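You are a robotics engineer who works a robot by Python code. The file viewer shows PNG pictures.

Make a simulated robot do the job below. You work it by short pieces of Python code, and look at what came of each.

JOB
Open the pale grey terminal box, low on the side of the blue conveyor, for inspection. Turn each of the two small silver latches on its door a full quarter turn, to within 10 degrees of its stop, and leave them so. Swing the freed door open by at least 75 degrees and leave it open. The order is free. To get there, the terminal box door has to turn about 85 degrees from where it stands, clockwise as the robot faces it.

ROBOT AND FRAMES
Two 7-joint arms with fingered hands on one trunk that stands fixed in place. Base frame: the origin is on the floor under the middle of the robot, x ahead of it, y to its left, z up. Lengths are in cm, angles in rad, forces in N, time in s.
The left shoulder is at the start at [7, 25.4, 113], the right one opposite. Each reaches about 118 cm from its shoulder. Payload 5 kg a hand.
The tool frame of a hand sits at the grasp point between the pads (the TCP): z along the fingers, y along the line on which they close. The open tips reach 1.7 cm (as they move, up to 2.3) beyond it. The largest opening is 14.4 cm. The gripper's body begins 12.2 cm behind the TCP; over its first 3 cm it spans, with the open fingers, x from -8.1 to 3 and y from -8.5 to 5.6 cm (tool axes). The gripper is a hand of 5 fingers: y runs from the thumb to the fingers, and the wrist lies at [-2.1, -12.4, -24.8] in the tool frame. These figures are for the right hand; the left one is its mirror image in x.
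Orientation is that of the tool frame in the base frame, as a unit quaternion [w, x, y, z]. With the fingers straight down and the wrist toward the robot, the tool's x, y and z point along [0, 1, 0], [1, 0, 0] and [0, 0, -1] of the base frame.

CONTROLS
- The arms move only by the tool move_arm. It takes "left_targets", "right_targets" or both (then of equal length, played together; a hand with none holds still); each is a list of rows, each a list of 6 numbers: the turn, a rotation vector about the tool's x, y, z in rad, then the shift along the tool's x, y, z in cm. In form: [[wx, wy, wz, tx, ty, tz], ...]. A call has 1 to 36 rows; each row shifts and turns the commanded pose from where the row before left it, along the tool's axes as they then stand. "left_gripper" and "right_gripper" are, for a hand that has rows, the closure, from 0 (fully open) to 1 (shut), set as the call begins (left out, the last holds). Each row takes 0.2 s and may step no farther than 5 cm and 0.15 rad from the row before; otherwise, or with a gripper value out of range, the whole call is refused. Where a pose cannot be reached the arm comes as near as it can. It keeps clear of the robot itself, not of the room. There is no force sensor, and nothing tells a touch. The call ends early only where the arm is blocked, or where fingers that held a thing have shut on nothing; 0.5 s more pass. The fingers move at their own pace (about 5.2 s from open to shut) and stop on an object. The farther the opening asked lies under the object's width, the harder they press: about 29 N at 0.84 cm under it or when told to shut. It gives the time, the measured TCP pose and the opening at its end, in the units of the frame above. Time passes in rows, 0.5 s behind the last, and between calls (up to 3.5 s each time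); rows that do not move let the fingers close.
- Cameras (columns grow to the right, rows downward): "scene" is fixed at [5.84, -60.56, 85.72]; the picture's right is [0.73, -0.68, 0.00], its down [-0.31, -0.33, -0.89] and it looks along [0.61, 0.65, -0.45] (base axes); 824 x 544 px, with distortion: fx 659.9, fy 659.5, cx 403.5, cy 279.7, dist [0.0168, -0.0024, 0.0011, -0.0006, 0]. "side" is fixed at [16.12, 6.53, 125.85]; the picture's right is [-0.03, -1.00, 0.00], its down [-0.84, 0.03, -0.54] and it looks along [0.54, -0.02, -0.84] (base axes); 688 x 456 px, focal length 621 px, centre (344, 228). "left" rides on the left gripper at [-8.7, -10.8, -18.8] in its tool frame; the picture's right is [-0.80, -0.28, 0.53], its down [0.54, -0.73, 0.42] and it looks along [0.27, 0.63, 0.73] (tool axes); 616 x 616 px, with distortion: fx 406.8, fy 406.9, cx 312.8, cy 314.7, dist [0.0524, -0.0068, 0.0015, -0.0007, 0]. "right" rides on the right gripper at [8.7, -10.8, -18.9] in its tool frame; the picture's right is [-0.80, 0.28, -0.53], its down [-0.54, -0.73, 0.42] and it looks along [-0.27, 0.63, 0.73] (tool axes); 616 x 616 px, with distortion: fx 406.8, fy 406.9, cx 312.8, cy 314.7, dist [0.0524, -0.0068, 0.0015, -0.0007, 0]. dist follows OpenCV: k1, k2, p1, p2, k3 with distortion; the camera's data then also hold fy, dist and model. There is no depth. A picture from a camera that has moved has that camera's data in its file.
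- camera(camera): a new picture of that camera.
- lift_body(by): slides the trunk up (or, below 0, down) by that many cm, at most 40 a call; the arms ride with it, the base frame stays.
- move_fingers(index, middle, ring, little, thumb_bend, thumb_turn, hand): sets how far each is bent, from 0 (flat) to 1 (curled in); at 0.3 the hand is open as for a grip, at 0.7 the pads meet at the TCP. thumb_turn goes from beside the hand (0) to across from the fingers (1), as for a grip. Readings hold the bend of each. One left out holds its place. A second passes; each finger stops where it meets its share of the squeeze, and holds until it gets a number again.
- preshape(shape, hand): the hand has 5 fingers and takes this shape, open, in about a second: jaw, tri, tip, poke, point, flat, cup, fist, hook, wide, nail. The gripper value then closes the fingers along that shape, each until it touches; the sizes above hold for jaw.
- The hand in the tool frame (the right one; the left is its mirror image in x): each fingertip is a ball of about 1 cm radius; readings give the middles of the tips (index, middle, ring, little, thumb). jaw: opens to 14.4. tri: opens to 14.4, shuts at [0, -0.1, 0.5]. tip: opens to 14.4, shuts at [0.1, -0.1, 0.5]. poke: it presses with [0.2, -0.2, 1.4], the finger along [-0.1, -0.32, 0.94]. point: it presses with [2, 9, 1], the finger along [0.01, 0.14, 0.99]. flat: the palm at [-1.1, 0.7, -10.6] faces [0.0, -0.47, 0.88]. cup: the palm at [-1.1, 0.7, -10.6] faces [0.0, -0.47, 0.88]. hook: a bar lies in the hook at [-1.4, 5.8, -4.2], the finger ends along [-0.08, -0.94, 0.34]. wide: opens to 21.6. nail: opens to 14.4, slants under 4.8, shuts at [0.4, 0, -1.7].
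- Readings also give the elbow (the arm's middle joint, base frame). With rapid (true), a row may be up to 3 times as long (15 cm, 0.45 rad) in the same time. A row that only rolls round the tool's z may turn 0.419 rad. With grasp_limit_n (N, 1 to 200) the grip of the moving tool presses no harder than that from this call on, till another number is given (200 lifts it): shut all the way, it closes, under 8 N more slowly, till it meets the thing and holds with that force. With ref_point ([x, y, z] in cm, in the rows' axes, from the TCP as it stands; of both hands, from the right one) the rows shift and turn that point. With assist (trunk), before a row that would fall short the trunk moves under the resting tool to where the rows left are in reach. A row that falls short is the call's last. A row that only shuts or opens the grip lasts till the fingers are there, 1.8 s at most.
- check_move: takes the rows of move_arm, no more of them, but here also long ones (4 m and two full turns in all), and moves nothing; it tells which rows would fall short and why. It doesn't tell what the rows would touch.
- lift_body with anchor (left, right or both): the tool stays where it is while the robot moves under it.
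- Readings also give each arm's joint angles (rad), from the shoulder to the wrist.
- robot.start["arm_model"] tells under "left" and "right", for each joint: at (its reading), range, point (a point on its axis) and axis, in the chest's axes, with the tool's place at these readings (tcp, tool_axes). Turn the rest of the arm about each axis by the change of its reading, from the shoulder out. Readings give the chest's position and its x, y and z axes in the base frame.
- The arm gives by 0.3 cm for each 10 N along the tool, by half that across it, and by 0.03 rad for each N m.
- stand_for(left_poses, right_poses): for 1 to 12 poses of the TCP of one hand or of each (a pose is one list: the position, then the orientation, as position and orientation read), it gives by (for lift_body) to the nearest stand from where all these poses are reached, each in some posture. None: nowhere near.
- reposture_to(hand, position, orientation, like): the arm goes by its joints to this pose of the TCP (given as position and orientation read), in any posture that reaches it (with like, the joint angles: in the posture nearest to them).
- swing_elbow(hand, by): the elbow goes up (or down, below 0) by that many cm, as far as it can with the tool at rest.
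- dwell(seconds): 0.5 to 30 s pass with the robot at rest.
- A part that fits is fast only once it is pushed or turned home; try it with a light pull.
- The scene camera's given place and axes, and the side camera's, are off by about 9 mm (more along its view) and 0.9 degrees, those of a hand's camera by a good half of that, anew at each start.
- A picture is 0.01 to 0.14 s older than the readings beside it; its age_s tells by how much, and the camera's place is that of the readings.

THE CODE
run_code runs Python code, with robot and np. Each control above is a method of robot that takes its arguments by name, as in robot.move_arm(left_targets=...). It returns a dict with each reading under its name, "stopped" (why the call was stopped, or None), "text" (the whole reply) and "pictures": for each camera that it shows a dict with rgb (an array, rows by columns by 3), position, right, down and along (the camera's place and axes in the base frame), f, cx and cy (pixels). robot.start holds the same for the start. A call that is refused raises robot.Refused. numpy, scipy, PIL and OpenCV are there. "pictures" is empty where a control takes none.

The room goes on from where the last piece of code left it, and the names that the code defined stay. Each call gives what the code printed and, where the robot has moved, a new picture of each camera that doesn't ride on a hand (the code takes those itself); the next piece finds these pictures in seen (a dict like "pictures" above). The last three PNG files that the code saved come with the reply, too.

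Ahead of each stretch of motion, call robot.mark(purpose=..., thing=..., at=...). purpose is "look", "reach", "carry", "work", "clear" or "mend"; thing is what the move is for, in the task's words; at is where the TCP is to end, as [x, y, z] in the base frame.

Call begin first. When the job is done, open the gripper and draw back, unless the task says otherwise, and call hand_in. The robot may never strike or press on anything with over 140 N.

Request:
begin()

```text
The code runs in /workdir/runs/start0.
t: 0.0
left_position: [76.33, 33.18, 59.9]
left_orientation: [-0.001, 0.707, 0.707, -0.001]
left_finger_gap: 14.37
left_shape: jaw
left_bend: [0.3, 0.3, 0.3, 0.3, 0.3, 0.97]
left_fingertips: [[-0.86, 8.01, 0.47], [1.57, 8.2, 0.57], [3.87, 8.32, 0.04], [6.1, 7.96, -2.74], [-0.05, -8.33, 0.36]]
left_joint angles: [0.286, 0.356, -0.12, 1.728, 0.295, -1.318, 0.173]
left_elbow: [22.75, 41.24, 71.61]
right_position: [79.52, -24.84, 61.54]
right_orientation: [0.001, 0.707, 0.707, 0.0]
right_finger_gap: 14.36
right_shape: jaw
right_bend: [0.3, 0.3, 0.3, 0.3, 0.3, 0.97]
right_fingertips: [[0.87, 8.06, 0.47], [-1.53, 8.13, 0.62], [-3.88, 8.35, 0.01], [-6.06, 7.99, -2.68], [0.01, -8.28, 0.31]]
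right_joint angles: [0.77, 0.75, -1.019, 1.688, 0.529, -1.131, 0.881]
right_elbow: [33.52, -55.28, 88.25]
trunk travel left (down, up): [-22.8, 71.2]
chest position: [0.51, -0.13, 112.97]
chest axes: [[1.0, -0.0002, -0.0053], [0.0002, 1.0, 0.0002], [0.0053, -0.0002, 1.0]]
at 0 s; pictures: scene, side
```

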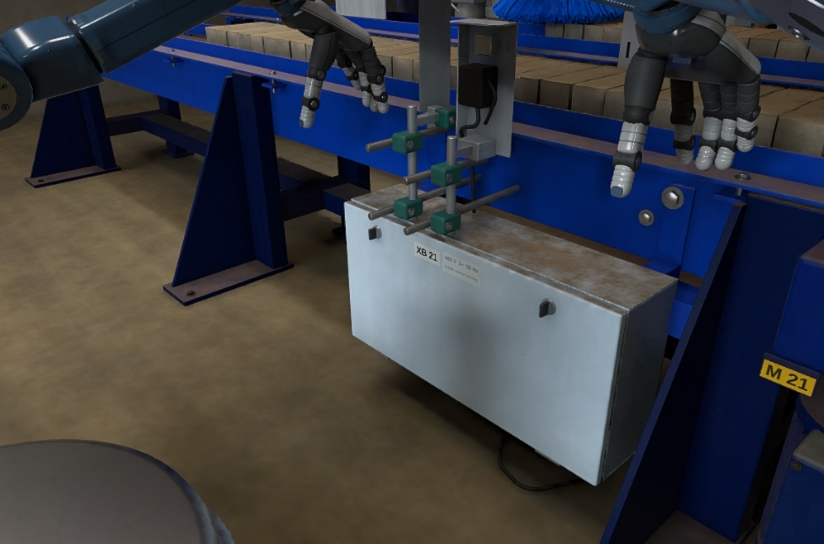

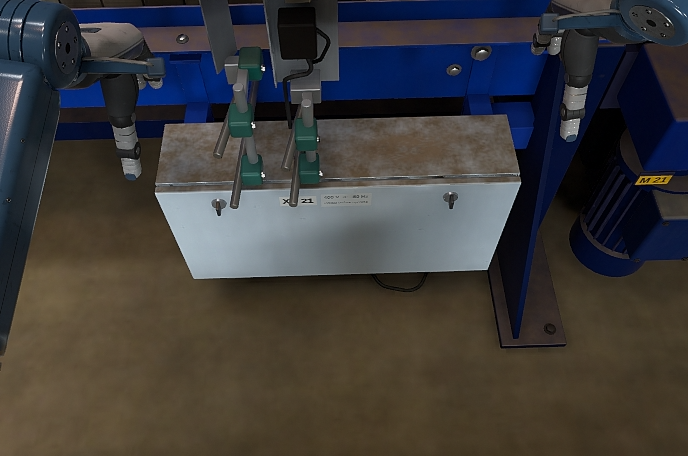

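```python
from PIL import Image
import cv2, json
print(robot.start.keys())
for k,v in robot.start.items():
    if k not in ('pictures','text'): print(k, v)
P=robot.start['pictures']
for k,v in P.items():
    print(k,{a:b for a,b in v.items() if a!='rgb'})
def crop(p,x0,y0,x1,y1,s,name):
    im=Image.fromarray(np.asarray(p['rgb']).astype(np.uint8)).crop((x0,y0,x1,y1))
    im=im.resize(((x1-x0)*s,(y1-y0)*s),Image.BICUBIC); im.save(name)
crop(P['scene'],320,160,700,510,3,'a.png')
crop(P['side'],140,90,540,310,3,'b.png')
```

```text
dict_keys(['stopped', 'text', 't', 'left_position', 'left_orientation', 'left_finger_gap', 'left_shape', 'left_bend', 'left_fingertips', 'left_joint angles', 'left_elbow', 'right_position', 'right_orientation', 'right_finger_gap', 'right_shape', 'right_bend', 'right_fingertips', 'right_joint angles', 'right_elbow', 'trunk travel left (down, up)', 'chest position', 'chest axes', 'pictures', 'arm_model'])
stopped None
t 0.0
left_position [76.33, 33.18, 59.9]
left_orientation [-0.001, 0.707, 0.707, -0.001]
left_finger_gap 14.37
left_shape jaw
left_bend [0.3, 0.3, 0.3, 0.3, 0.3, 0.97]
left_fingertips [[-0.86, 8.01, 0.47], [1.57, 8.2, 0.57], [3.87, 8.32, 0.04], [6.1, 7.96, -2.74], [-0.05, -8.33, 0.36]]
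left_joint angles [0.286, 0.356, -0.12, 1.728, 0.295, -1.318, 0.173]
left_elbow [22.75, 41.24, 71.61]
right_position [79.52, -24.84, 61.54]
right_orientation [0.001, 0.707, 0.707, 0.0]
right_finger_gap 14.36
right_shape jaw
right_bend [0.3, 0.3, 0.3, 0.3, 0.3, 0.97]
right_fingertips [[0.87, 8.06, 0.47], [-1.53, 8.13, 0.62], [-3.88, 8.35, 0.01], [-6.06, 7.99, -2.68], [0.01, -8.28, 0.31]]
right_joint angles [0.77, 0.75, -1.019, 1.688, 0.529, -1.131, 0.881]
right_elbow [33.52, -55.28, 88.25]
trunk travel left (down, up) [-22.8, 71.2]
chest position [0.51, -0.13, 112.97]
chest axes [[1.0, -0.0002, -0.0053], [0.0002, 1.0, 0.0002], [0.0053, -0.0002, 1.0]]
arm_model {'left': {'at': [0.28606, 0.35675, -0.12113, 1.7284, 0.29461, -1.31755, 0.17261], 'range': [[-1.15192, 2.96706], [-0.40143, 2.56563], [-2.56563, 2.56563], [0.03491, 2.51327], [-2.86234, 2.86234], [-2.00713, 2.00713], [-3.00197, 3.00197]], 'point': [[6.4, 17.19, 0.08], [6.4, 25.39, 0.07], [10.18, 30.29, -12.53], [22.38, 41.33, -41.07], [36.41, 40.18, -38.76], [63.11, 35.29, -27.52], [66.46, 35.29, -31.88]], 'axis': [[0.0, -1.0, 0.0002], [0.9578, 0.0001, 0.2873], [-0.2692, -0.349, 0.8976], [-0.0161, -0.9303, -0.3666], [-0.9088, 0.1665, -0.3827], [-0.1364, -0.9851, -0.1046], [-0.6094, 0.0003, 0.7928]], 'slides': [False, False, False, False, False, False, False], 'tcp': [75.77, 33.15, -52.23], 'tool_axes': [[0.0002, 1.0, -0.0002], [1.0, -0.0002, 0.0096], [0.0096, -0.0002, -1.0]]}, 'right': {'at': [0.76986, 0.75032, -1.01927, 1.68808, 0.52883, -1.13115, 0.88139], 'range': [[-1.15192, 2.96706], [-0.40143, 2.56563], [-2.56563, 2.56563], [0.03491, 2.51327], [-2.86234, 2.86234], [-2.00713, 2.00713], [-3.00197, 3.00197]], 'point': [[6.4, -17.15, 0.08], [6.4, -25.35, 0.08], [13.58, -34.93, -7.25], [33.1, -55.08, -24.53], [45.1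, -47.55, -26.19], [66.12, -27.03, -25.81], [69.47, -27.03, -30.17]], 'axis': [[0.0, -1.0, 0.0002], [-0.7143, -0.0001, -0.6999], [0.5119, -0.682, -0.5223], [0.3583, -0.3831, 0.8514], [0.7155, 0.6985, 0.0132], [0.6119, -0.6357, 0.4705], [0.6095, -0.0001, -0.7928]], 'slides': [False, False, False, False, False, False, False], 'tcp': [78.79, -24.91, -50.51], 'tool_axes': [[-0.0003, 1.0, -0.0004], [1.0, 0.0003, 0.0096], [0.0096, -0.0004, -1.0]]}}
scene {'position': array([  5.84, -60.56,  85.72]), 'right': array([ 0.7331, -0.6801,  0.    ]), 'down': array([-0.3068, -0.3307, -0.8925]), 'along': array([ 0.6069,  0.6543, -0.4511]), 'f': 659.9, 'cx': 403.5, 'cy': 279.7, 'fy': 659.5, 'dist': array([ 0.0168, -0.0024,  0.0011, -0.0006,  0.    ]), 'model': 'radial', 'age_s': 0.09}
right {'position': array([ 68.7 , -16.2 ,  80.62]), 'right': array([ 0.2835, -0.797 ,  0.5333]), 'down': array([-0.7265, -0.5415, -0.4232]), 'along': array([ 0.6261, -0.2675, -0.7325]), 'f': 406.8, 'cx': 312.8, 'cy': 314.7, 'fy': 406.9, 'dist': array([ 0.0524, -0.0068,  0.0015, -0.0007,  0.    ]), 'model': 'radial', 'age_s': 0.038}
left {'position': array([65.54, 24.39, 78.7 ]), 'right': array([-0.2844, -0.796 , -0.5343]), 'down': array([-0.7261,  0.5428, -0.4221]), 'along': array([ 0.626 ,  0.2679, -0.7324]), 'f': 406.8, 'cx': 312.8, 'cy': 314.7, 'fy': 406.9, 'dist': array([ 0.0524, -0.0068,  0.0015, -0.0007,  0.    ]), 'model': 'radial', 'age_s': 0.035}
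side {'position': array([ 16.12,   6.53, 125.85]), 'right': array([-0.0337, -0.9994,  0.    ]), 'down': array([-0.8435,  0.0285, -0.5364]), 'along': array([ 0.5361, -0.0181, -0.844 ]), 'f': 621.3, 'cx': 344.0, 'cy': 228.0, 'age_s': 0.075}
at 0 s; pictures: a.png, b.png
```

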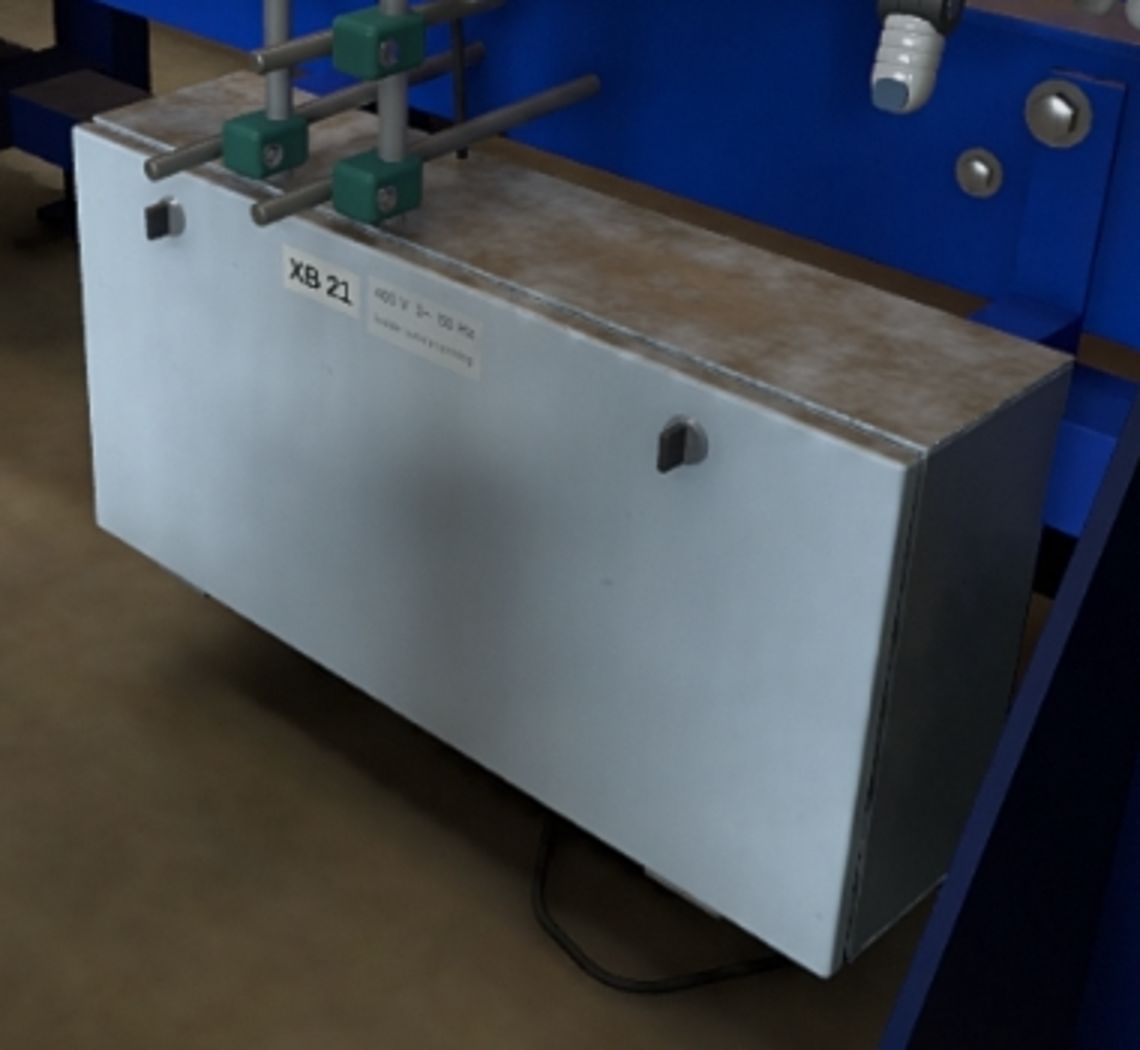

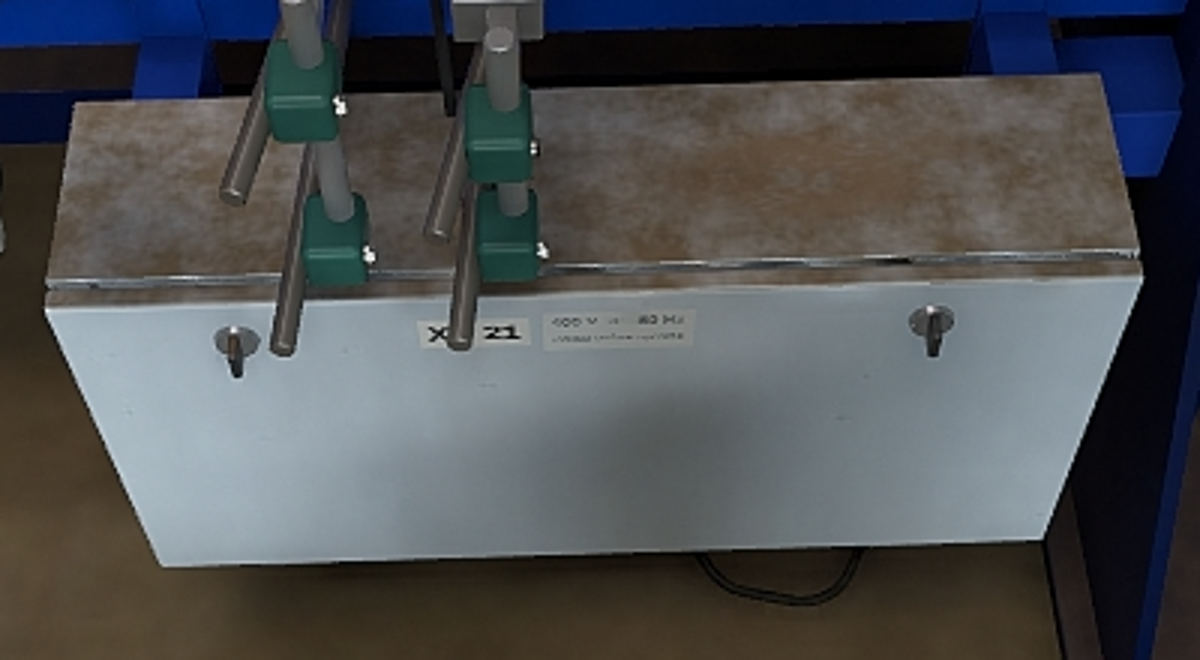

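```python
def ray(p,u,v):
    K=np.array([[p['f'],0,p['cx']],[0,p.get('fy',p['f']),p['cy']],[0,0,1]])
    d=np.asarray(p.get('dist',np.zeros(5)),float)
    x,y=cv2.undistortPoints(np.array([[[u,v]]],float),K,d)[0,0]
    r=x*np.asarray(p['right'])+y*np.asarray(p['down'])+np.asarray(p['along'])
    return np.asarray(p['position'],float), r/np.linalg.norm(r)
def proj(p,X):
    X=np.atleast_2d(X)-np.asarray(p['position'])
    R=np.array([p['right'],p['down'],p['along']])
    K=np.array([[p['f'],0,p['cx']],[0,p.get('fy',p['f']),p['cy']],[0,0,1]])
    d=np.asarray(p.get('dist',np.zeros(5)),float)
    return cv2.projectPoints((X@R.T).astype(float),np.zeros(3),np.zeros(3),K,d)[0][:,0]
def tri(obs):
    A=np.zeros((3,3));b=np.zeros(3);rs=[]
    for p,u,v in obs:
        o,r=ray(p,u,v);M=np.eye(3)-np.outer(r,r);A+=M;b+=M@o;rs.append((o,M))
    X=np.linalg.solve(A,b)
    return X,[round(float(np.linalg.norm(M@(X-o))),2) for o,M in rs]
np.set_printoptions(precision=3,suppress=True)
sc=lambda u,v:(P['scene'],320+(u+.5)/3-.5,160+(v+.5)/3-.5)
sd=lambda u,v:(P['side'],140+(u+.5)/3-.5,90+(v+.5)/3-.5)
pts={'TL':((73,127),(46,309)),'TR':((908,466),(1142,276)),'BL':((97,523),(163,567)),'BR':((829,978),(1041,540)),
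'Lbase':((170,217),(237,341)),'Rbase':((686,441),(931,321)),'backR':((1074,358),(1099,73)),'backL':((246,70),(75,102)),
'rod1':((152,170),(282,350)),'rod2':((259,214),(459,344)),'rod3':((259,63),(437,234))}
for k,(a,b) in pts.items(): print(k,*tri([sc(*a),sd(*b)]))
Image.fromarray(P['left']['rgb']).resize((1232,1232),Image.BICUBIC).save('l.png');Image.fromarray(P['right']['rgb']).resize((1232,1232),Image.BICUBIC).save('r.png')
```

```text
TL [78.736 35.88  41.311] [0.76, 0.76]
TR [ 77.342 -25.07   42.693] [0.24, 0.24]
BL [78.373 35.174 11.812] [1.13, 1.13]
BR [ 77.127 -25.274  13.247] [0.63, 0.63]
Lbase [78.205 25.709 38.339] [0.7, 0.7]
Rbase [ 77.179 -13.807  39.314] [0.35, 0.35]
backR [ 92.131 -25.152  42.96 ] [0.16, 0.16]
backL [93.946 35.997 41.586] [0.82, 0.82]
rod1 [73.834 22.079 43.627] [0.7, 0.7]
rod2 [73.59  12.609 43.891] [0.59, 0.59]
rod3 [74.333 13.201 52.24 ] [0.41, 0.41]
at 0 s; pictures: l.png, r.png
```

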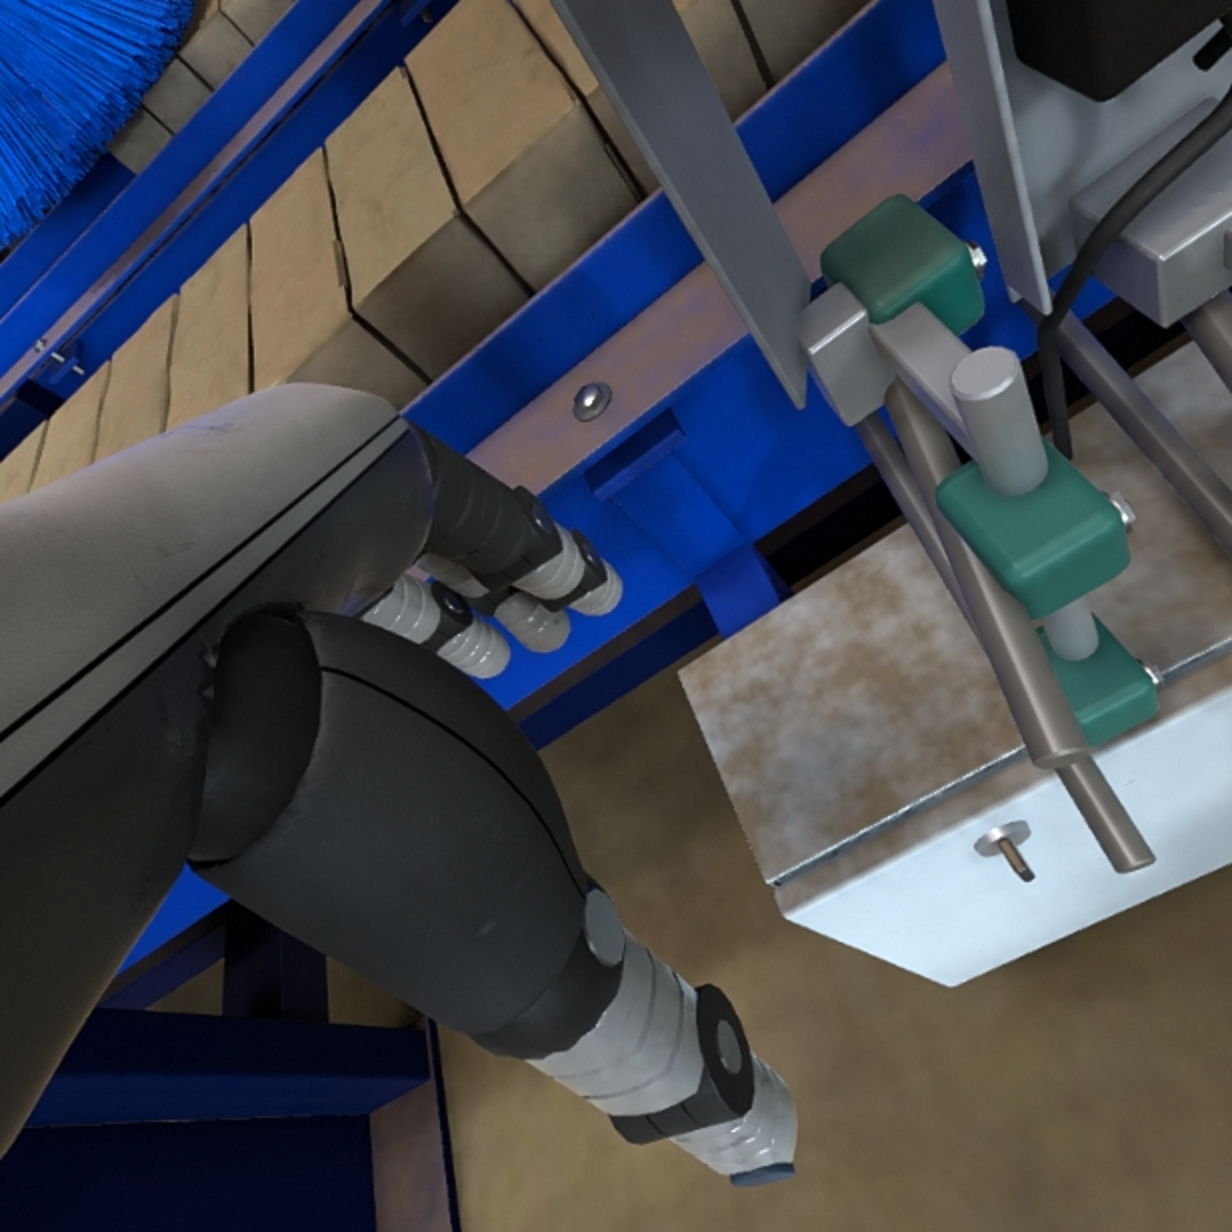

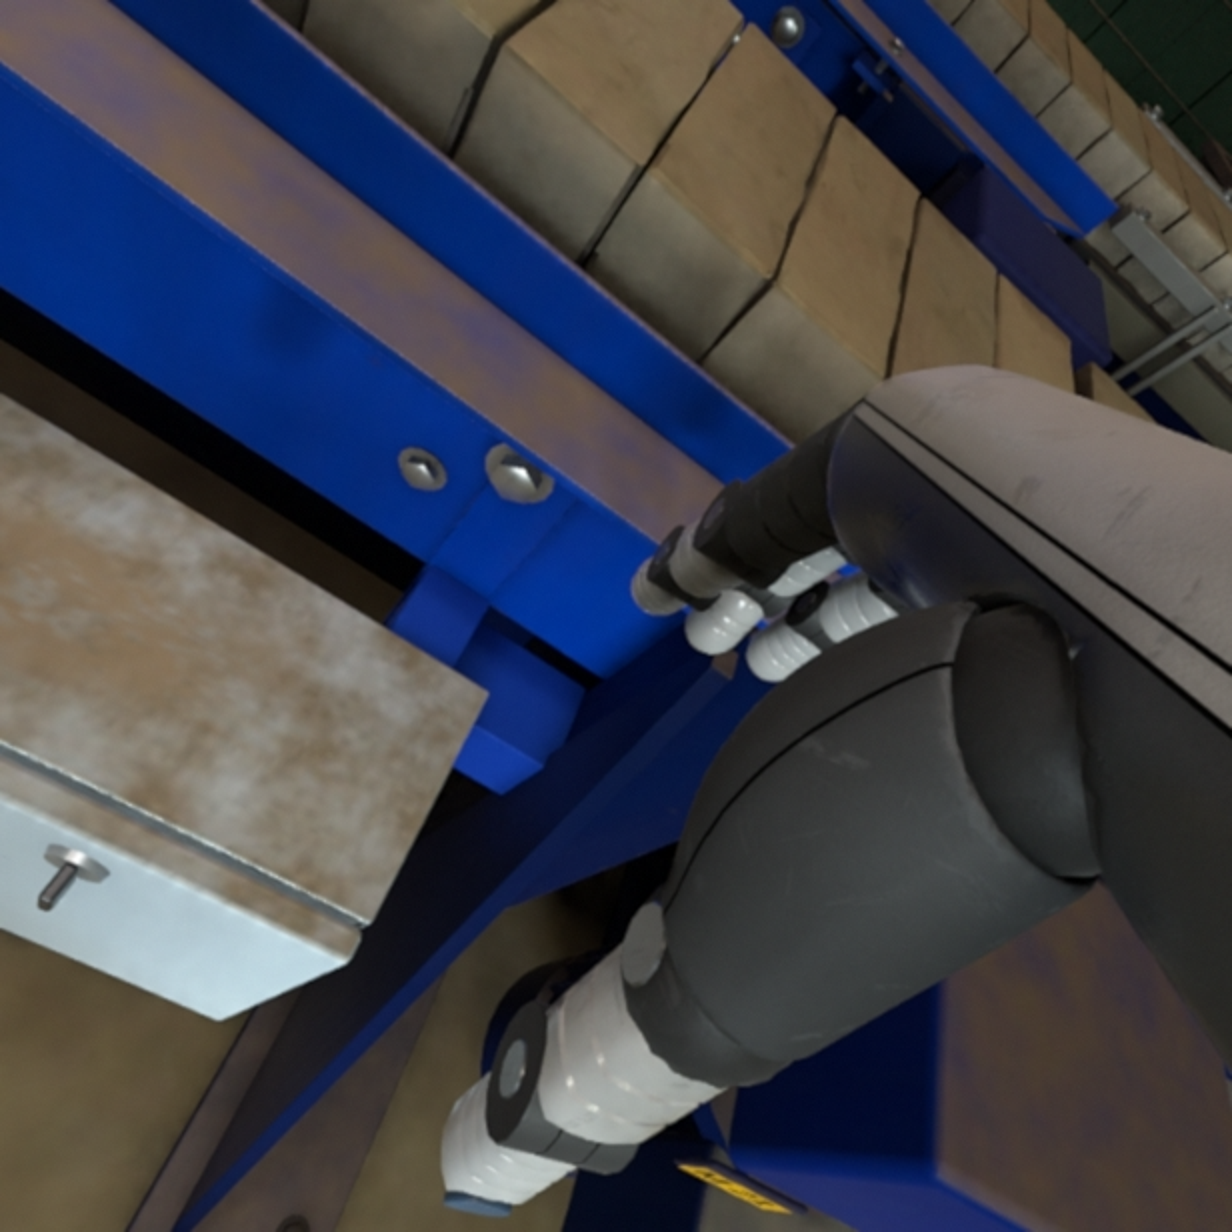

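```python
def tile(items,name,s=12,r=25):
    ims=[]
    for p,u,v in items:
        u=int(round(u));v=int(round(v))
        im=Image.fromarray(np.asarray(p['rgb']).astype(np.uint8)).crop((u-r,v-r,u+r,v+r)).resize((2*r*s,2*r*s),Image.BICUBIC)
        ims.append(np.asarray(im))
    if len(ims)==4: out=np.vstack([np.hstack(ims[:2]),np.hstack(ims[2:])])
    else: out=np.hstack(ims)
    Image.fromarray(out).save(name)
def avg(cam,n=6):
    ps=[robot.camera(camera=cam)['pictures'][cam] for _ in range(n)]
    p=dict(ps[-1]); p['rgb']=np.mean([q['rgb'].astype(float) for q in ps],0).round().astype(np.uint8); return p
P0={c:avg(c) for c in ['scene','side','left','right']}
tile([(P0['scene'],375,232),(P0['scene'],547,308),(P0['side'],219,205),(P0['side'],450,199)],'a.png')
tile([(P0['left'],503,424),(P0['right'],36,437)],'b.png')
crop(P0['scene'],330,300,660,510,4,'c.png')
```

```text
at 0 s; pictures: a.png, b.png, c.png
```

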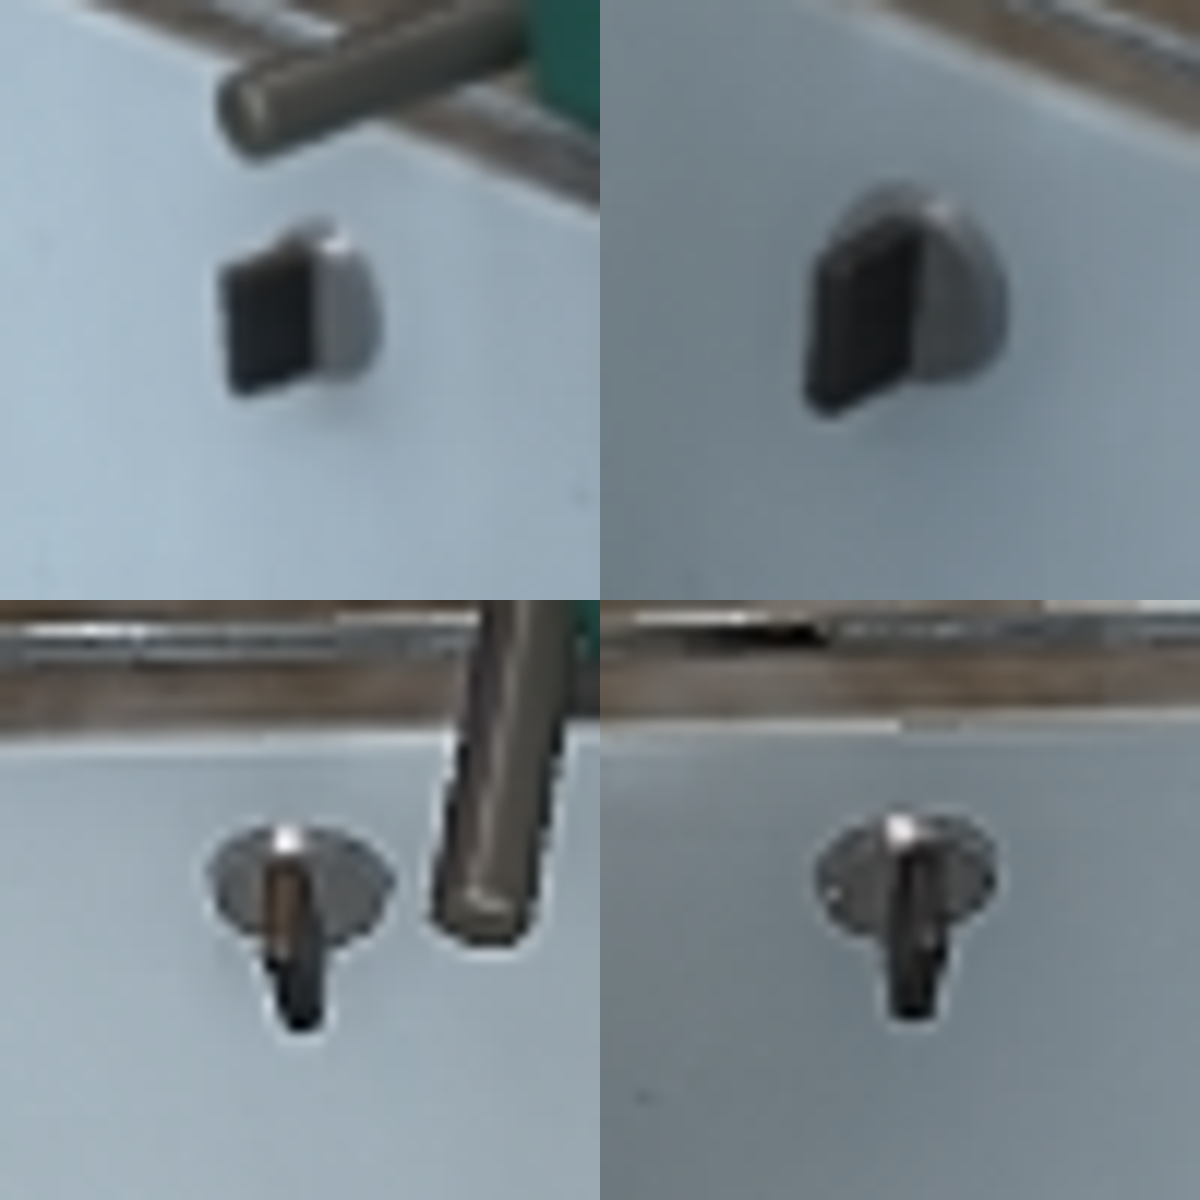

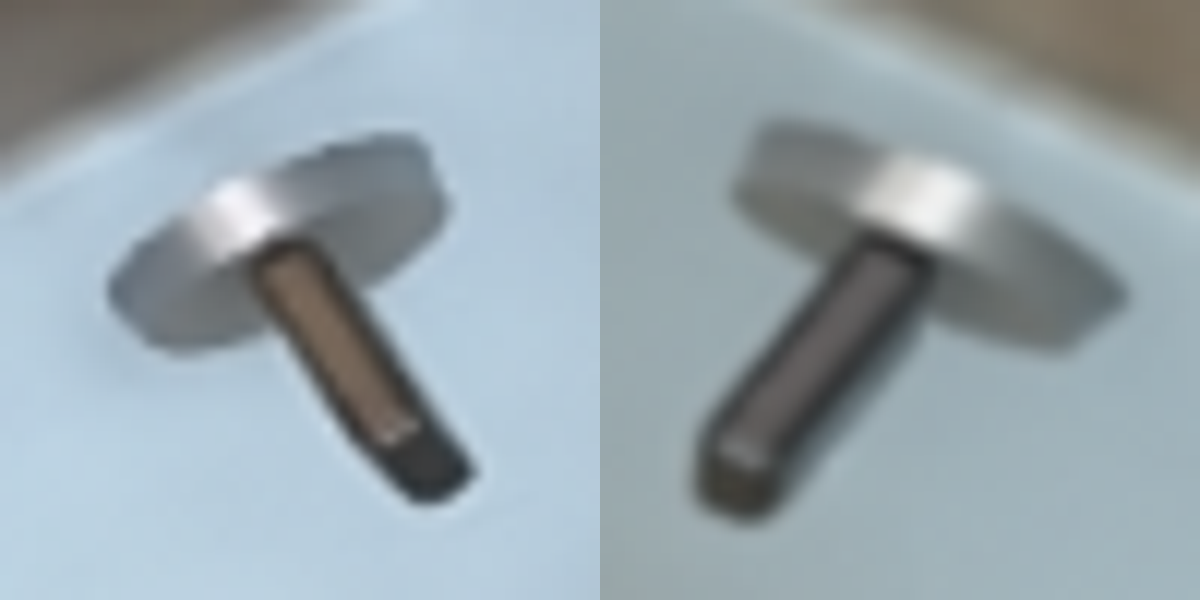

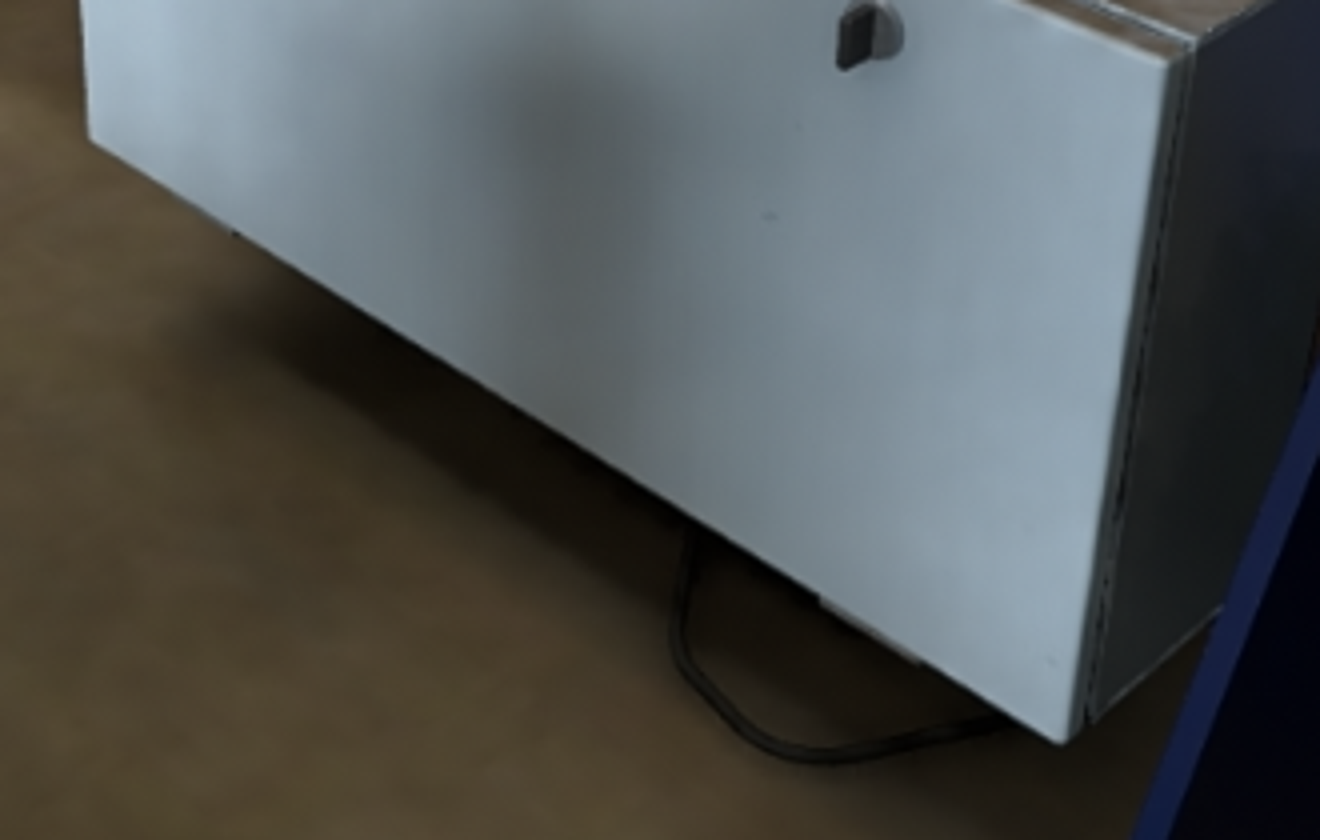

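```python
from PIL import ImageDraw
def grid(items,name,s=10,r=15,cols=4,gain=1.0):
    ims=[]
    for p,u,v in items:
        ui=int(round(u));vi=int(round(v))
        a=np.clip(np.asarray(p['rgb']).astype(float)*gain,0,255).astype(np.uint8)
        im=Image.fromarray(a).crop((ui-r,vi-r,ui+r,vi+r)).resize((2*r*s,2*r*s),Image.BICUBIC)
        d=ImageDraw.Draw(im); x=(u-ui+r+.5)*s; y=(v-vi+r+.5)*s
        for dx,dy in((1,0),(-1,0),(0,1),(0,-1)): d.line([x+4*dx,y+4*dy,x+12*dx,y+12*dy],fill=(255,0,0))
        d.text((3,3),'%d: %.1f %.1f'%(len(ims),u,v),fill=(255,255,0)); d.rectangle([0,0,2*r*s-1,2*r*s-1],outline=(255,255,255))
        ims.append(np.asarray(im))
    while len(ims)%cols: ims.append(np.zeros_like(ims[0]))
    Image.fromarray(np.vstack([np.hstack(ims[i:i+cols]) for i in range(0,len(ims),cols)])).save(name)
t12=lambda u0,v0,x,y:(u0-25+x/12-.5,v0-25+y/12-.5)
O0={'scene':{k:sc(*a)[1:] for k,(a,b) in pts.items() if 'base' not in k},'side':{k:sd(*b)[1:] for k,(a,b) in pts.items() if 'base' not in k}}
O0['left']={'TL':(392,458.5),'BL':(475,493.5),'backL':(338.5,335.5),'rod1':(567,431.5),'Lt':t12(503,424,397,437),'Lb':t12(503,424,447,490)}
O0['right']={'TR':(174.5,481.5),'BR':(109.5,510.5),'backR':(244,346),'Rt':t12(36,437,142,455),'Rb':t12(36,437,138,508)}
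O0['scene'].update({'Lt':t12(375,232,228,268),'Lb':t12(375,232,238,397),'Rt':t12(547,308,230,258),'Rb':t12(547,308,220,415)})
O0['side'].update({'Lt':t12(219,205,285,352),'Lb':t12(219,205,303,432),'Rt':t12(450,199,325,342),'Rb':t12(450,199,311,422)})
grid([(P0[c],*uv) for c in ['scene','side'] for k,uv in O0[c].items()],'a.png',s=8,r=12,cols=7,gain=1.3)
grid([(P0[c],*uv) for c in ['left','right'] for k,uv in O0[c].items()],'b.png',cols=4)
print({c:list(O0[c]) for c in O0})
```

```text
{'scene': ['TL', 'TR', 'BL', 'BR', 'backR', 'backL', 'rod1', 'rod2', 'rod3', 'Lt', 'Lb', 'Rt', 'Rb'], 'side': ['TL', 'TR', 'BL', 'BR', 'backR', 'backL', 'rod1', 'rod2', 'rod3', 'Lt', 'Lb', 'Rt', 'Rb'], 'left': ['TL', 'BL', 'backL', 'rod1', 'Lt', 'Lb'], 'right': ['TR', 'BR', 'backR', 'Rt', 'Rb']}
at 0 s; pictures: a.png, b.png
```

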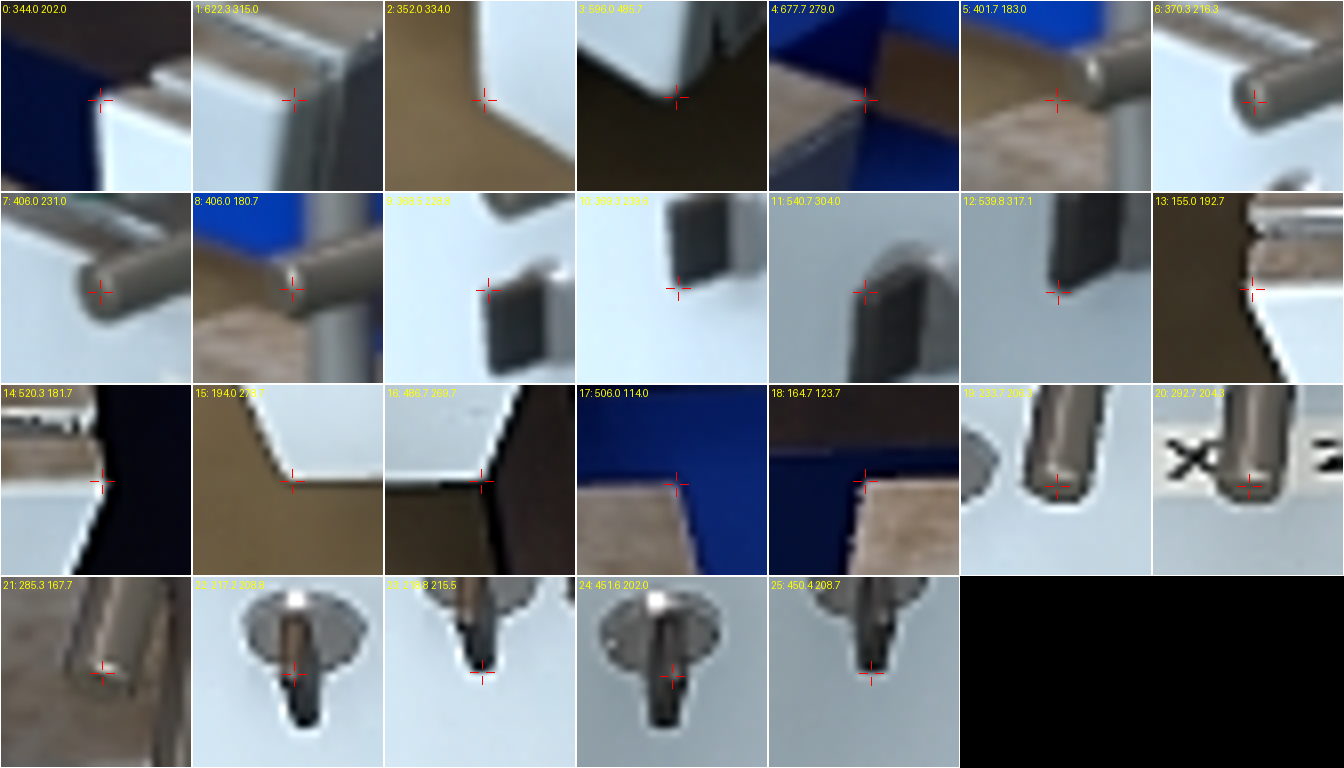

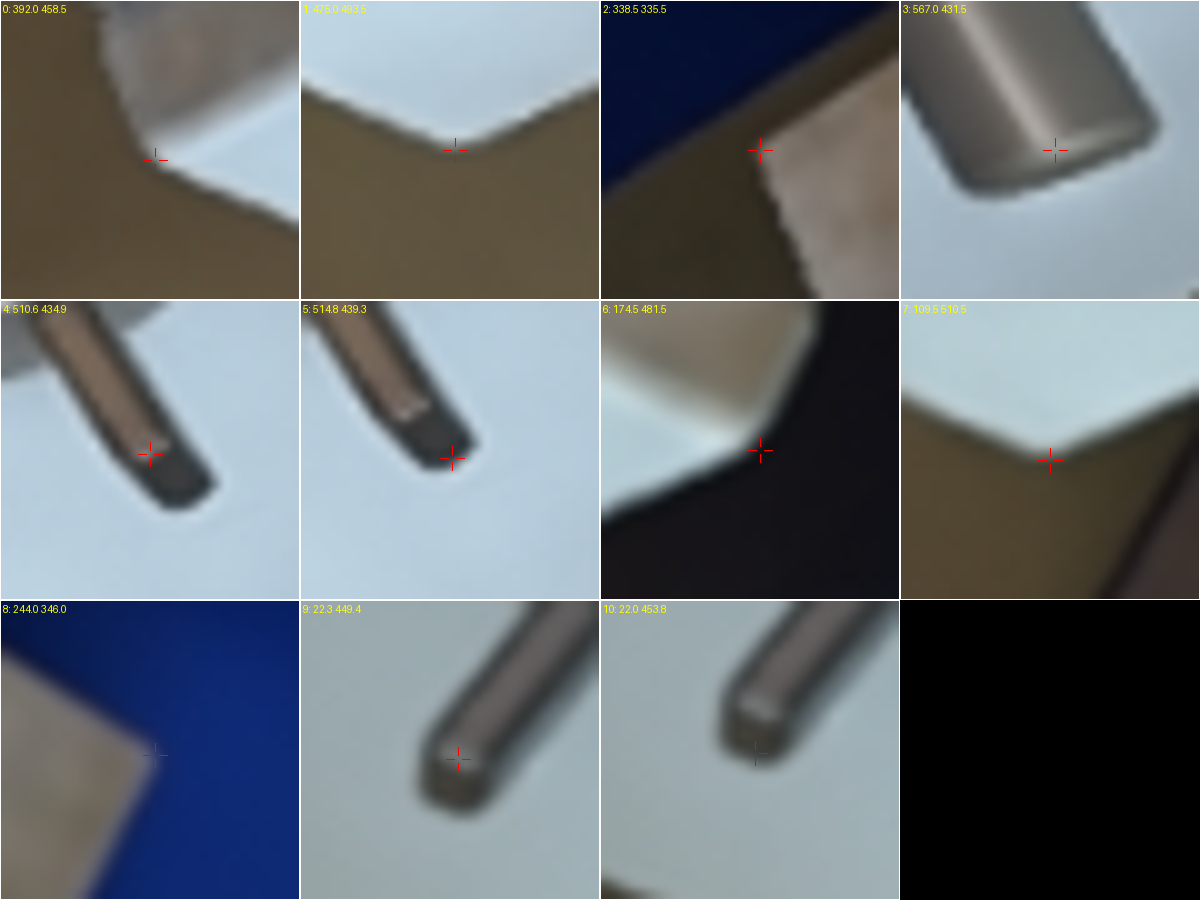

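```python
from scipy.optimize import least_squares
from scipy.spatial.transform import Rotation as Rot
O0['side']['Rt']=(451.2,202.0); O0['side']['Lt']=(217.4,208.8)
cams=['scene','side','left','right']
def corr(p,e):
    R=np.array([p['right'],p['down'],p['along']]).T
    R2=R@Rot.from_rotvec(e[:3]).as_matrix()
    q=dict(p); q['position']=np.asarray(p['position'])+R@e[3:]; q['right'],q['down'],q['along']=R2.T
    return q
names=['x','y','z','yaw','W','H','D','ly','lz','lp','lh']
def model(b):
    x,y,z,yaw,W,H,D,ly,lz,lp,lh=b
    R=Rot.from_euler('z',yaw).as_matrix(); o=np.array([x,y,z])
    m={'TL':(0,W/2,0),'TR':(0,-W/2,0),'BL':(0,W/2,-H),'BR':(0,-W/2,-H),'backL':(D,W/2+.1,.1),'backR':(D,-W/2-.1,.1),
       'Lt':(-lp,ly,-lz+lh),'Lb':(-lp,ly,-lz-lh),'Rt':(-lp,-ly,-lz+lh),'Rb':(-lp,-ly,-lz-lh),'L0':(0,ly,-lz),'R0':(0,-ly,-lz),
       'Ld':(-.2,ly,-lz),'Rd':(-.2,-ly,-lz)}
    return {k:o+R@np.array(v) for k,v in m.items()}
O0['scene'].update({'Rd':t12(547,308,317,283)})
O0['side'].update({'Ld':t12(219,205,301,287),'Rd':t12(450,199,306,277)})
O0['left']['Ld']=t12(503,424,279,243); O0['right']['Rd']=t12(36,437,330,236)
OBS=[(c,P0[c],k,uv,0.7) for c in cams for k,uv in O0[c].items()]
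free={'rod1':[73.8,22,43.6],'rod2':[73.6,12.6,43.9],'rod3':[74.3,13.2,52.2]}
def BA(OBS,free,known={},verbose=True):
    fk_=list(free)
    x0=np.r_[[78,5.5,42,-.02,60,30,15,20,3.2,2.2,1.1],np.zeros(24),np.ravel([free[k] for k in fk_])]
    def unpack(x):
        m=model(x[:11]); m.update({k:x[35+3*i:38+3*i] for i,k in enumerate(fk_)}); m.update(known)
        return m,{c:x[11+6*i:17+6*i] for i,c in enumerate(cams)}
    def res(x):
        m,E=unpack(x); r=[]
        for c,p,k,uv,s in OBS: r+=list((proj(corr(p,E[c]),m[k])[0]-uv)/s)
        for c in cams:
            f=1 if c in('scene','side') else .55
            r+=list(E[c][:3]/(.009*f))+list(E[c][3:]/(np.array([.5,.5,.8])*f))
        return np.array(r)
    s=least_squares(res,x0,x_scale='jac'); m,E=unpack(s.x)
    sd_=np.sqrt(np.diag(np.linalg.inv(s.jac.T@s.jac)))
    if verbose:
        print('cost',s.cost,len(s.fun)-len(s.x)); print({n:(round(a,3),round(b,3)) for n,a,b in zip(names,s.x.tolist(),sd_.tolist())})
        for c in cams: print(c,E[c])
        for k in ['L0','R0','TL','TR','BL','BR']+fk_: print(k,m[k])
        for i,(c,p,k,uv,sg) in enumerate(OBS):
            if np.abs(s.fun[2*i:2*i+2]).max()>1.5: print('res',c,k,s.fun[2*i:2*i+2]*sg)
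    return s.x[:11],m,E
B,M,E=BA(OBS,free)
AM=robot.start['arm_model']
def fk(h,q,cz=112.97):
    a=AM[h]; R=np.eye(3); t=np.zeros(3); Ps=[];As=[]
    for i in range(7):
        p=np.array(a['point'][i]); ax=np.array(a['axis'][i]); ax=ax/np.linalg.norm(ax)
        Ps.append(R@p+t); As.append(R@ax)
        Ri=Rot.from_rotvec(ax*(q[i]-a['at'][i])).as_matrix()
        t=t+R@(p-Ri@p); R=R@Ri
    C=np.array(robot.start['chest axes']).T; c=np.array([.51,-.13,cz])
    return C@(R@np.array(a['tcp'])+t)+c, C@R@np.array(a['tool_axes']).T, np.array(Ps)@C.T+c, np.array(As)@C.T
for h in('left','right'): print(fk(h,robot.start[h+'_joint angles'])[:3])
# base outline
pc=corr(P0['scene'],E['scene'])
for z in (25,35,45):
    out=[]
    for u,v in[(0,446),(60,440),(130,451),(190,485),(222,540)]:
        o,r=ray(pc,u,v); out.append((o+r*(z-o[2])/r[2])[:2].round(1).tolist())
    print(z,out)
```

```text
cost 147.2217604669656 64
{'x': (77.556, 0.282), 'y': (6.922, 0.211), 'z': (41.506, 0.42), 'yaw': (-0.021, 0.003), 'W': (60.949, 0.396), 'H': (30.117, 0.244), 'D': (15.148, 0.133), 'ly': (19.598, 0.124), 'lz': (2.995, 0.076), 'lp': (2.103, 0.039), 'lh': (1.029, 0.049)}
scene [-0.002 -0.015  0.02  -0.13   0.076 -0.252]
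side [ 0.    -0.017  0.017  0.776  0.138  0.884]
left [-0.002 -0.017  0.004 -0.637 -0.437 -1.048]
right [-0.004 -0.003  0.005 -0.494  0.404  0.951]
L0 [77.97  26.515 38.51 ]
R0 [ 77.142 -12.672  38.51 ]
TL [78.2   37.389 41.506]
TR [ 76.912 -23.546  41.506]
BL [78.2   37.389 11.388]
BR [ 76.912 -23.546  11.388]
rod1 [73.272 22.946 43.786]
rod2 [73.085 13.65  43.775]
rod3 [73.777 13.989 52.225]
res scene TL [-1.491 -0.334]
res scene TR [-3.203 -0.132]
res scene Lt [1.109 0.402]
res scene Rt [1.081 0.329]
res scene Rd [1.583 0.03 ]
res side TL [-3.072  0.517]
res side TR [-1.962  1.156]
res side backR [-1.212  0.257]
res side Lb [ 1.735 -0.266]
res side Rt [ 1.391 -0.134]
res side Ld [ 1.741 -0.82 ]
res left TL [-3.659  0.482]
res left BL [-1.763  0.232]
res left backL [1.025 2.075]
res left Lb [ 1.464 -0.529]
res left Ld [ 1.183 -1.448]
res right TR [-4.003 -0.028]
res right backR [ 1.234 -1.959]
res right Rb [0.134 1.2  ]
res right Rd [ 2.649 -0.554]
(array([76.006, 33.015, 60.335]), array([[-0.001,  1.   ,  0.004],
       [ 1.   ,  0.001, -0.002],
       [-0.002,  0.004, -1.   ]]), array([[  6.914,  17.059, 113.02 ],
       [  6.915,  25.259, 113.011],
       [ 10.63 ,  30.151, 100.388],
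       [ 22.682,  41.174,  71.779],
       [ 36.725,  40.037,  74.015],
       [ 63.488,  35.176,  85.116],
       [ 66.813,  35.173,  80.737]]))
(array([ 79.044, -25.021,  62.058]), array([[-0.   ,  1.   ,  0.005],
       [ 1.   ,  0.   ,  0.   ],
       [ 0.   ,  0.005, -1.   ]]), array([[  6.907, -17.281, 113.013],
       [  6.905, -25.481, 113.011],
       [ 14.048, -35.058, 105.64 ],
       [ 33.479, -55.2  ,  88.251],
       [ 45.473, -47.672,  86.535],
       [ 66.498, -27.156,  86.821],
       [ 69.826, -27.153,  82.444]]))
25 [[11.9, 30.9], [18.3, 26.3], [24.4, 17.1], [27.4, 5.3], [26.0, -5.4]]
35 [[10.9, 15.8], [16.2, 12.0], [21.3, 4.3], [23.8, -5.5], [22.6, -14.5]]
45 [[9.8, 0.7], [14.1, -2.3], [18.2, -8.5], [20.2, -16.4], [19.3, -23.6]]
at 0 s; pictures: none, as the robot has not moved
```

```python
names=['x','y','z','yaw','W','H','D','lyL','lyR','lzL','lzR','lp','lh','dW','dz']
NB=len(names)
def model(b):
    x,y,z,yaw,W,H,D,lyL,lyR,lzL,lzR,lp,lh,dW,dz=b
    R=Rot.from_euler('z',yaw).as_matrix(); o=np.array([x,y,z])
    m={'TL':(0,W/2,0),'TR':(0,-W/2,0),'BL':(0,W/2,-H),'BR':(0,-W/2,-H),'backL':(D,W/2+dW,dz),'backR':(D,-W/2-dW,dz)}
    for s,ly,lz in(('L',lyL,lzL),('R',lyR,lzR)):
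        m.update({s+'t':(-lp,ly,-lz+lh),s+'b':(-lp,ly,-lz-lh),s+'0':(0,ly,-lz),s+'d':(-.2,ly,-lz),s+'c':(-lp,ly,-lz)})
    return {k:o+R@np.array(v) for k,v in m.items()}
def BA(OBS,free,known={},verbose=True):
    fk_=list(free)
    x0=np.r_[[78,5.5,42,-.02,60,30,15,20,-20,3.2,3.2,2.2,1.1,0,0],np.zeros(24),np.ravel([free[k] for k in fk_])]
    def unpack(x):
        m=model(x[:NB]); m.update({k:x[NB+24+3*i:NB+27+3*i] for i,k in enumerate(fk_)}); m.update(known)
        return m,{c:x[NB+6*i:NB+6+6*i] for i,c in enumerate(cams)}
    def res(x):
        m,E=unpack(x); r=[]
        for c,p,k,uv,s in OBS: r+=list((proj(corr(p,E[c]),m[k])[0]-uv)/s)
        for c in cams:
            f=1 if c in('scene','side') else .55
            r+=list(E[c][:3]/(.009*f))+list(E[c][3:]/(np.array([.5,.5,.8])*f))
        r+=[x[13]/.15,x[14]/.15,(x[9]-x[10])/.2]
        return np.array(r)
    s=least_squares(res,x0,x_scale='jac'); m,E=unpack(s.x)
    sd_=np.sqrt(np.diag(np.linalg.inv(s.jac.T@s.jac)))
    if verbose:
        print('cost',s.cost,len(s.fun)-len(s.x)); print({n:(round(a,3),round(b,3)) for n,a,b in zip(names,s.x.tolist(),sd_.tolist())})
        for c in cams: print(c,E[c])
        for k in ['L0','R0','TL','TR','BL','BR']+fk_: print(k,m[k])
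        for i,(c,p,k,uv,sg) in enumerate(OBS):
            if np.abs(s.fun[2*i:2*i+2]).max()>1.5: print('res',c,k,s.fun[2*i:2*i+2]*sg)
    return s.x[:NB],m,E
B,M,E=BA(OBS,free)
def pose(r,h):
    w,x,y,z=r[h+'_orientation']; return np.array(r[h+'_position'],float),Rot.from_quat([x,y,z,w]).as_matrix()
def tips(r,h):
    p,R=pose(r,h); return np.array(r[h+'_fingertips'])@R.T+p
it=[]
for c in cams:
    for h in ('left','right'):
        if c in('left','right') and c!=h: continue
        for i in (0,4):
            it.append((P0[c],*proj(corr(P0[c],E[c]),tips(robot.start,h)[i])[0]))
grid(it,'a.png',s=4,r=40,cols=4,gain=1.3)
```

```text
cost 14.107135162775684 63
{'x': (77.19, 0.281), 'y': (5.914, 0.216), 'z': (42.078, 0.422), 'yaw': (-0.003, 0.003), 'W': (60.13, 0.395), 'H': (30.041, 0.256), 'D': (14.871, 0.152), 'lyL': (20.191, 0.133), 'lyR': (-18.672, 0.131), 'lzL': (3.274, 0.103), 'lzR': (3.292, 0.089), 'lp': (1.997, 0.04), 'lh': (1.029, 0.05), 'dW': (0.052, 0.055), 'dz': (0.108, 0.103)}
scene [-0.003 -0.016  0.008  0.082 -0.11  -0.93 ]
side [-0.    -0.004  0.004 -0.145  0.072  1.437]
left [-0.003 -0.001  0.002 -0.191 -0.072 -0.29 ]
right [-0.002  0.003 -0.    -0.057  0.136  0.179]
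L0 [77.246 26.105 38.804]
R0 [ 77.138 -12.758  38.786]
TL [77.273 35.979 42.078]
TR [ 77.107 -24.151  42.078]
BL [77.273 35.979 12.037]
BR [ 77.107 -24.151  12.037]
rod1 [72.785 22.542 43.997]
rod2 [72.723 13.253 44.068]
rod3 [73.387 13.721 52.487]
at 0 s; pictures: a.png
```

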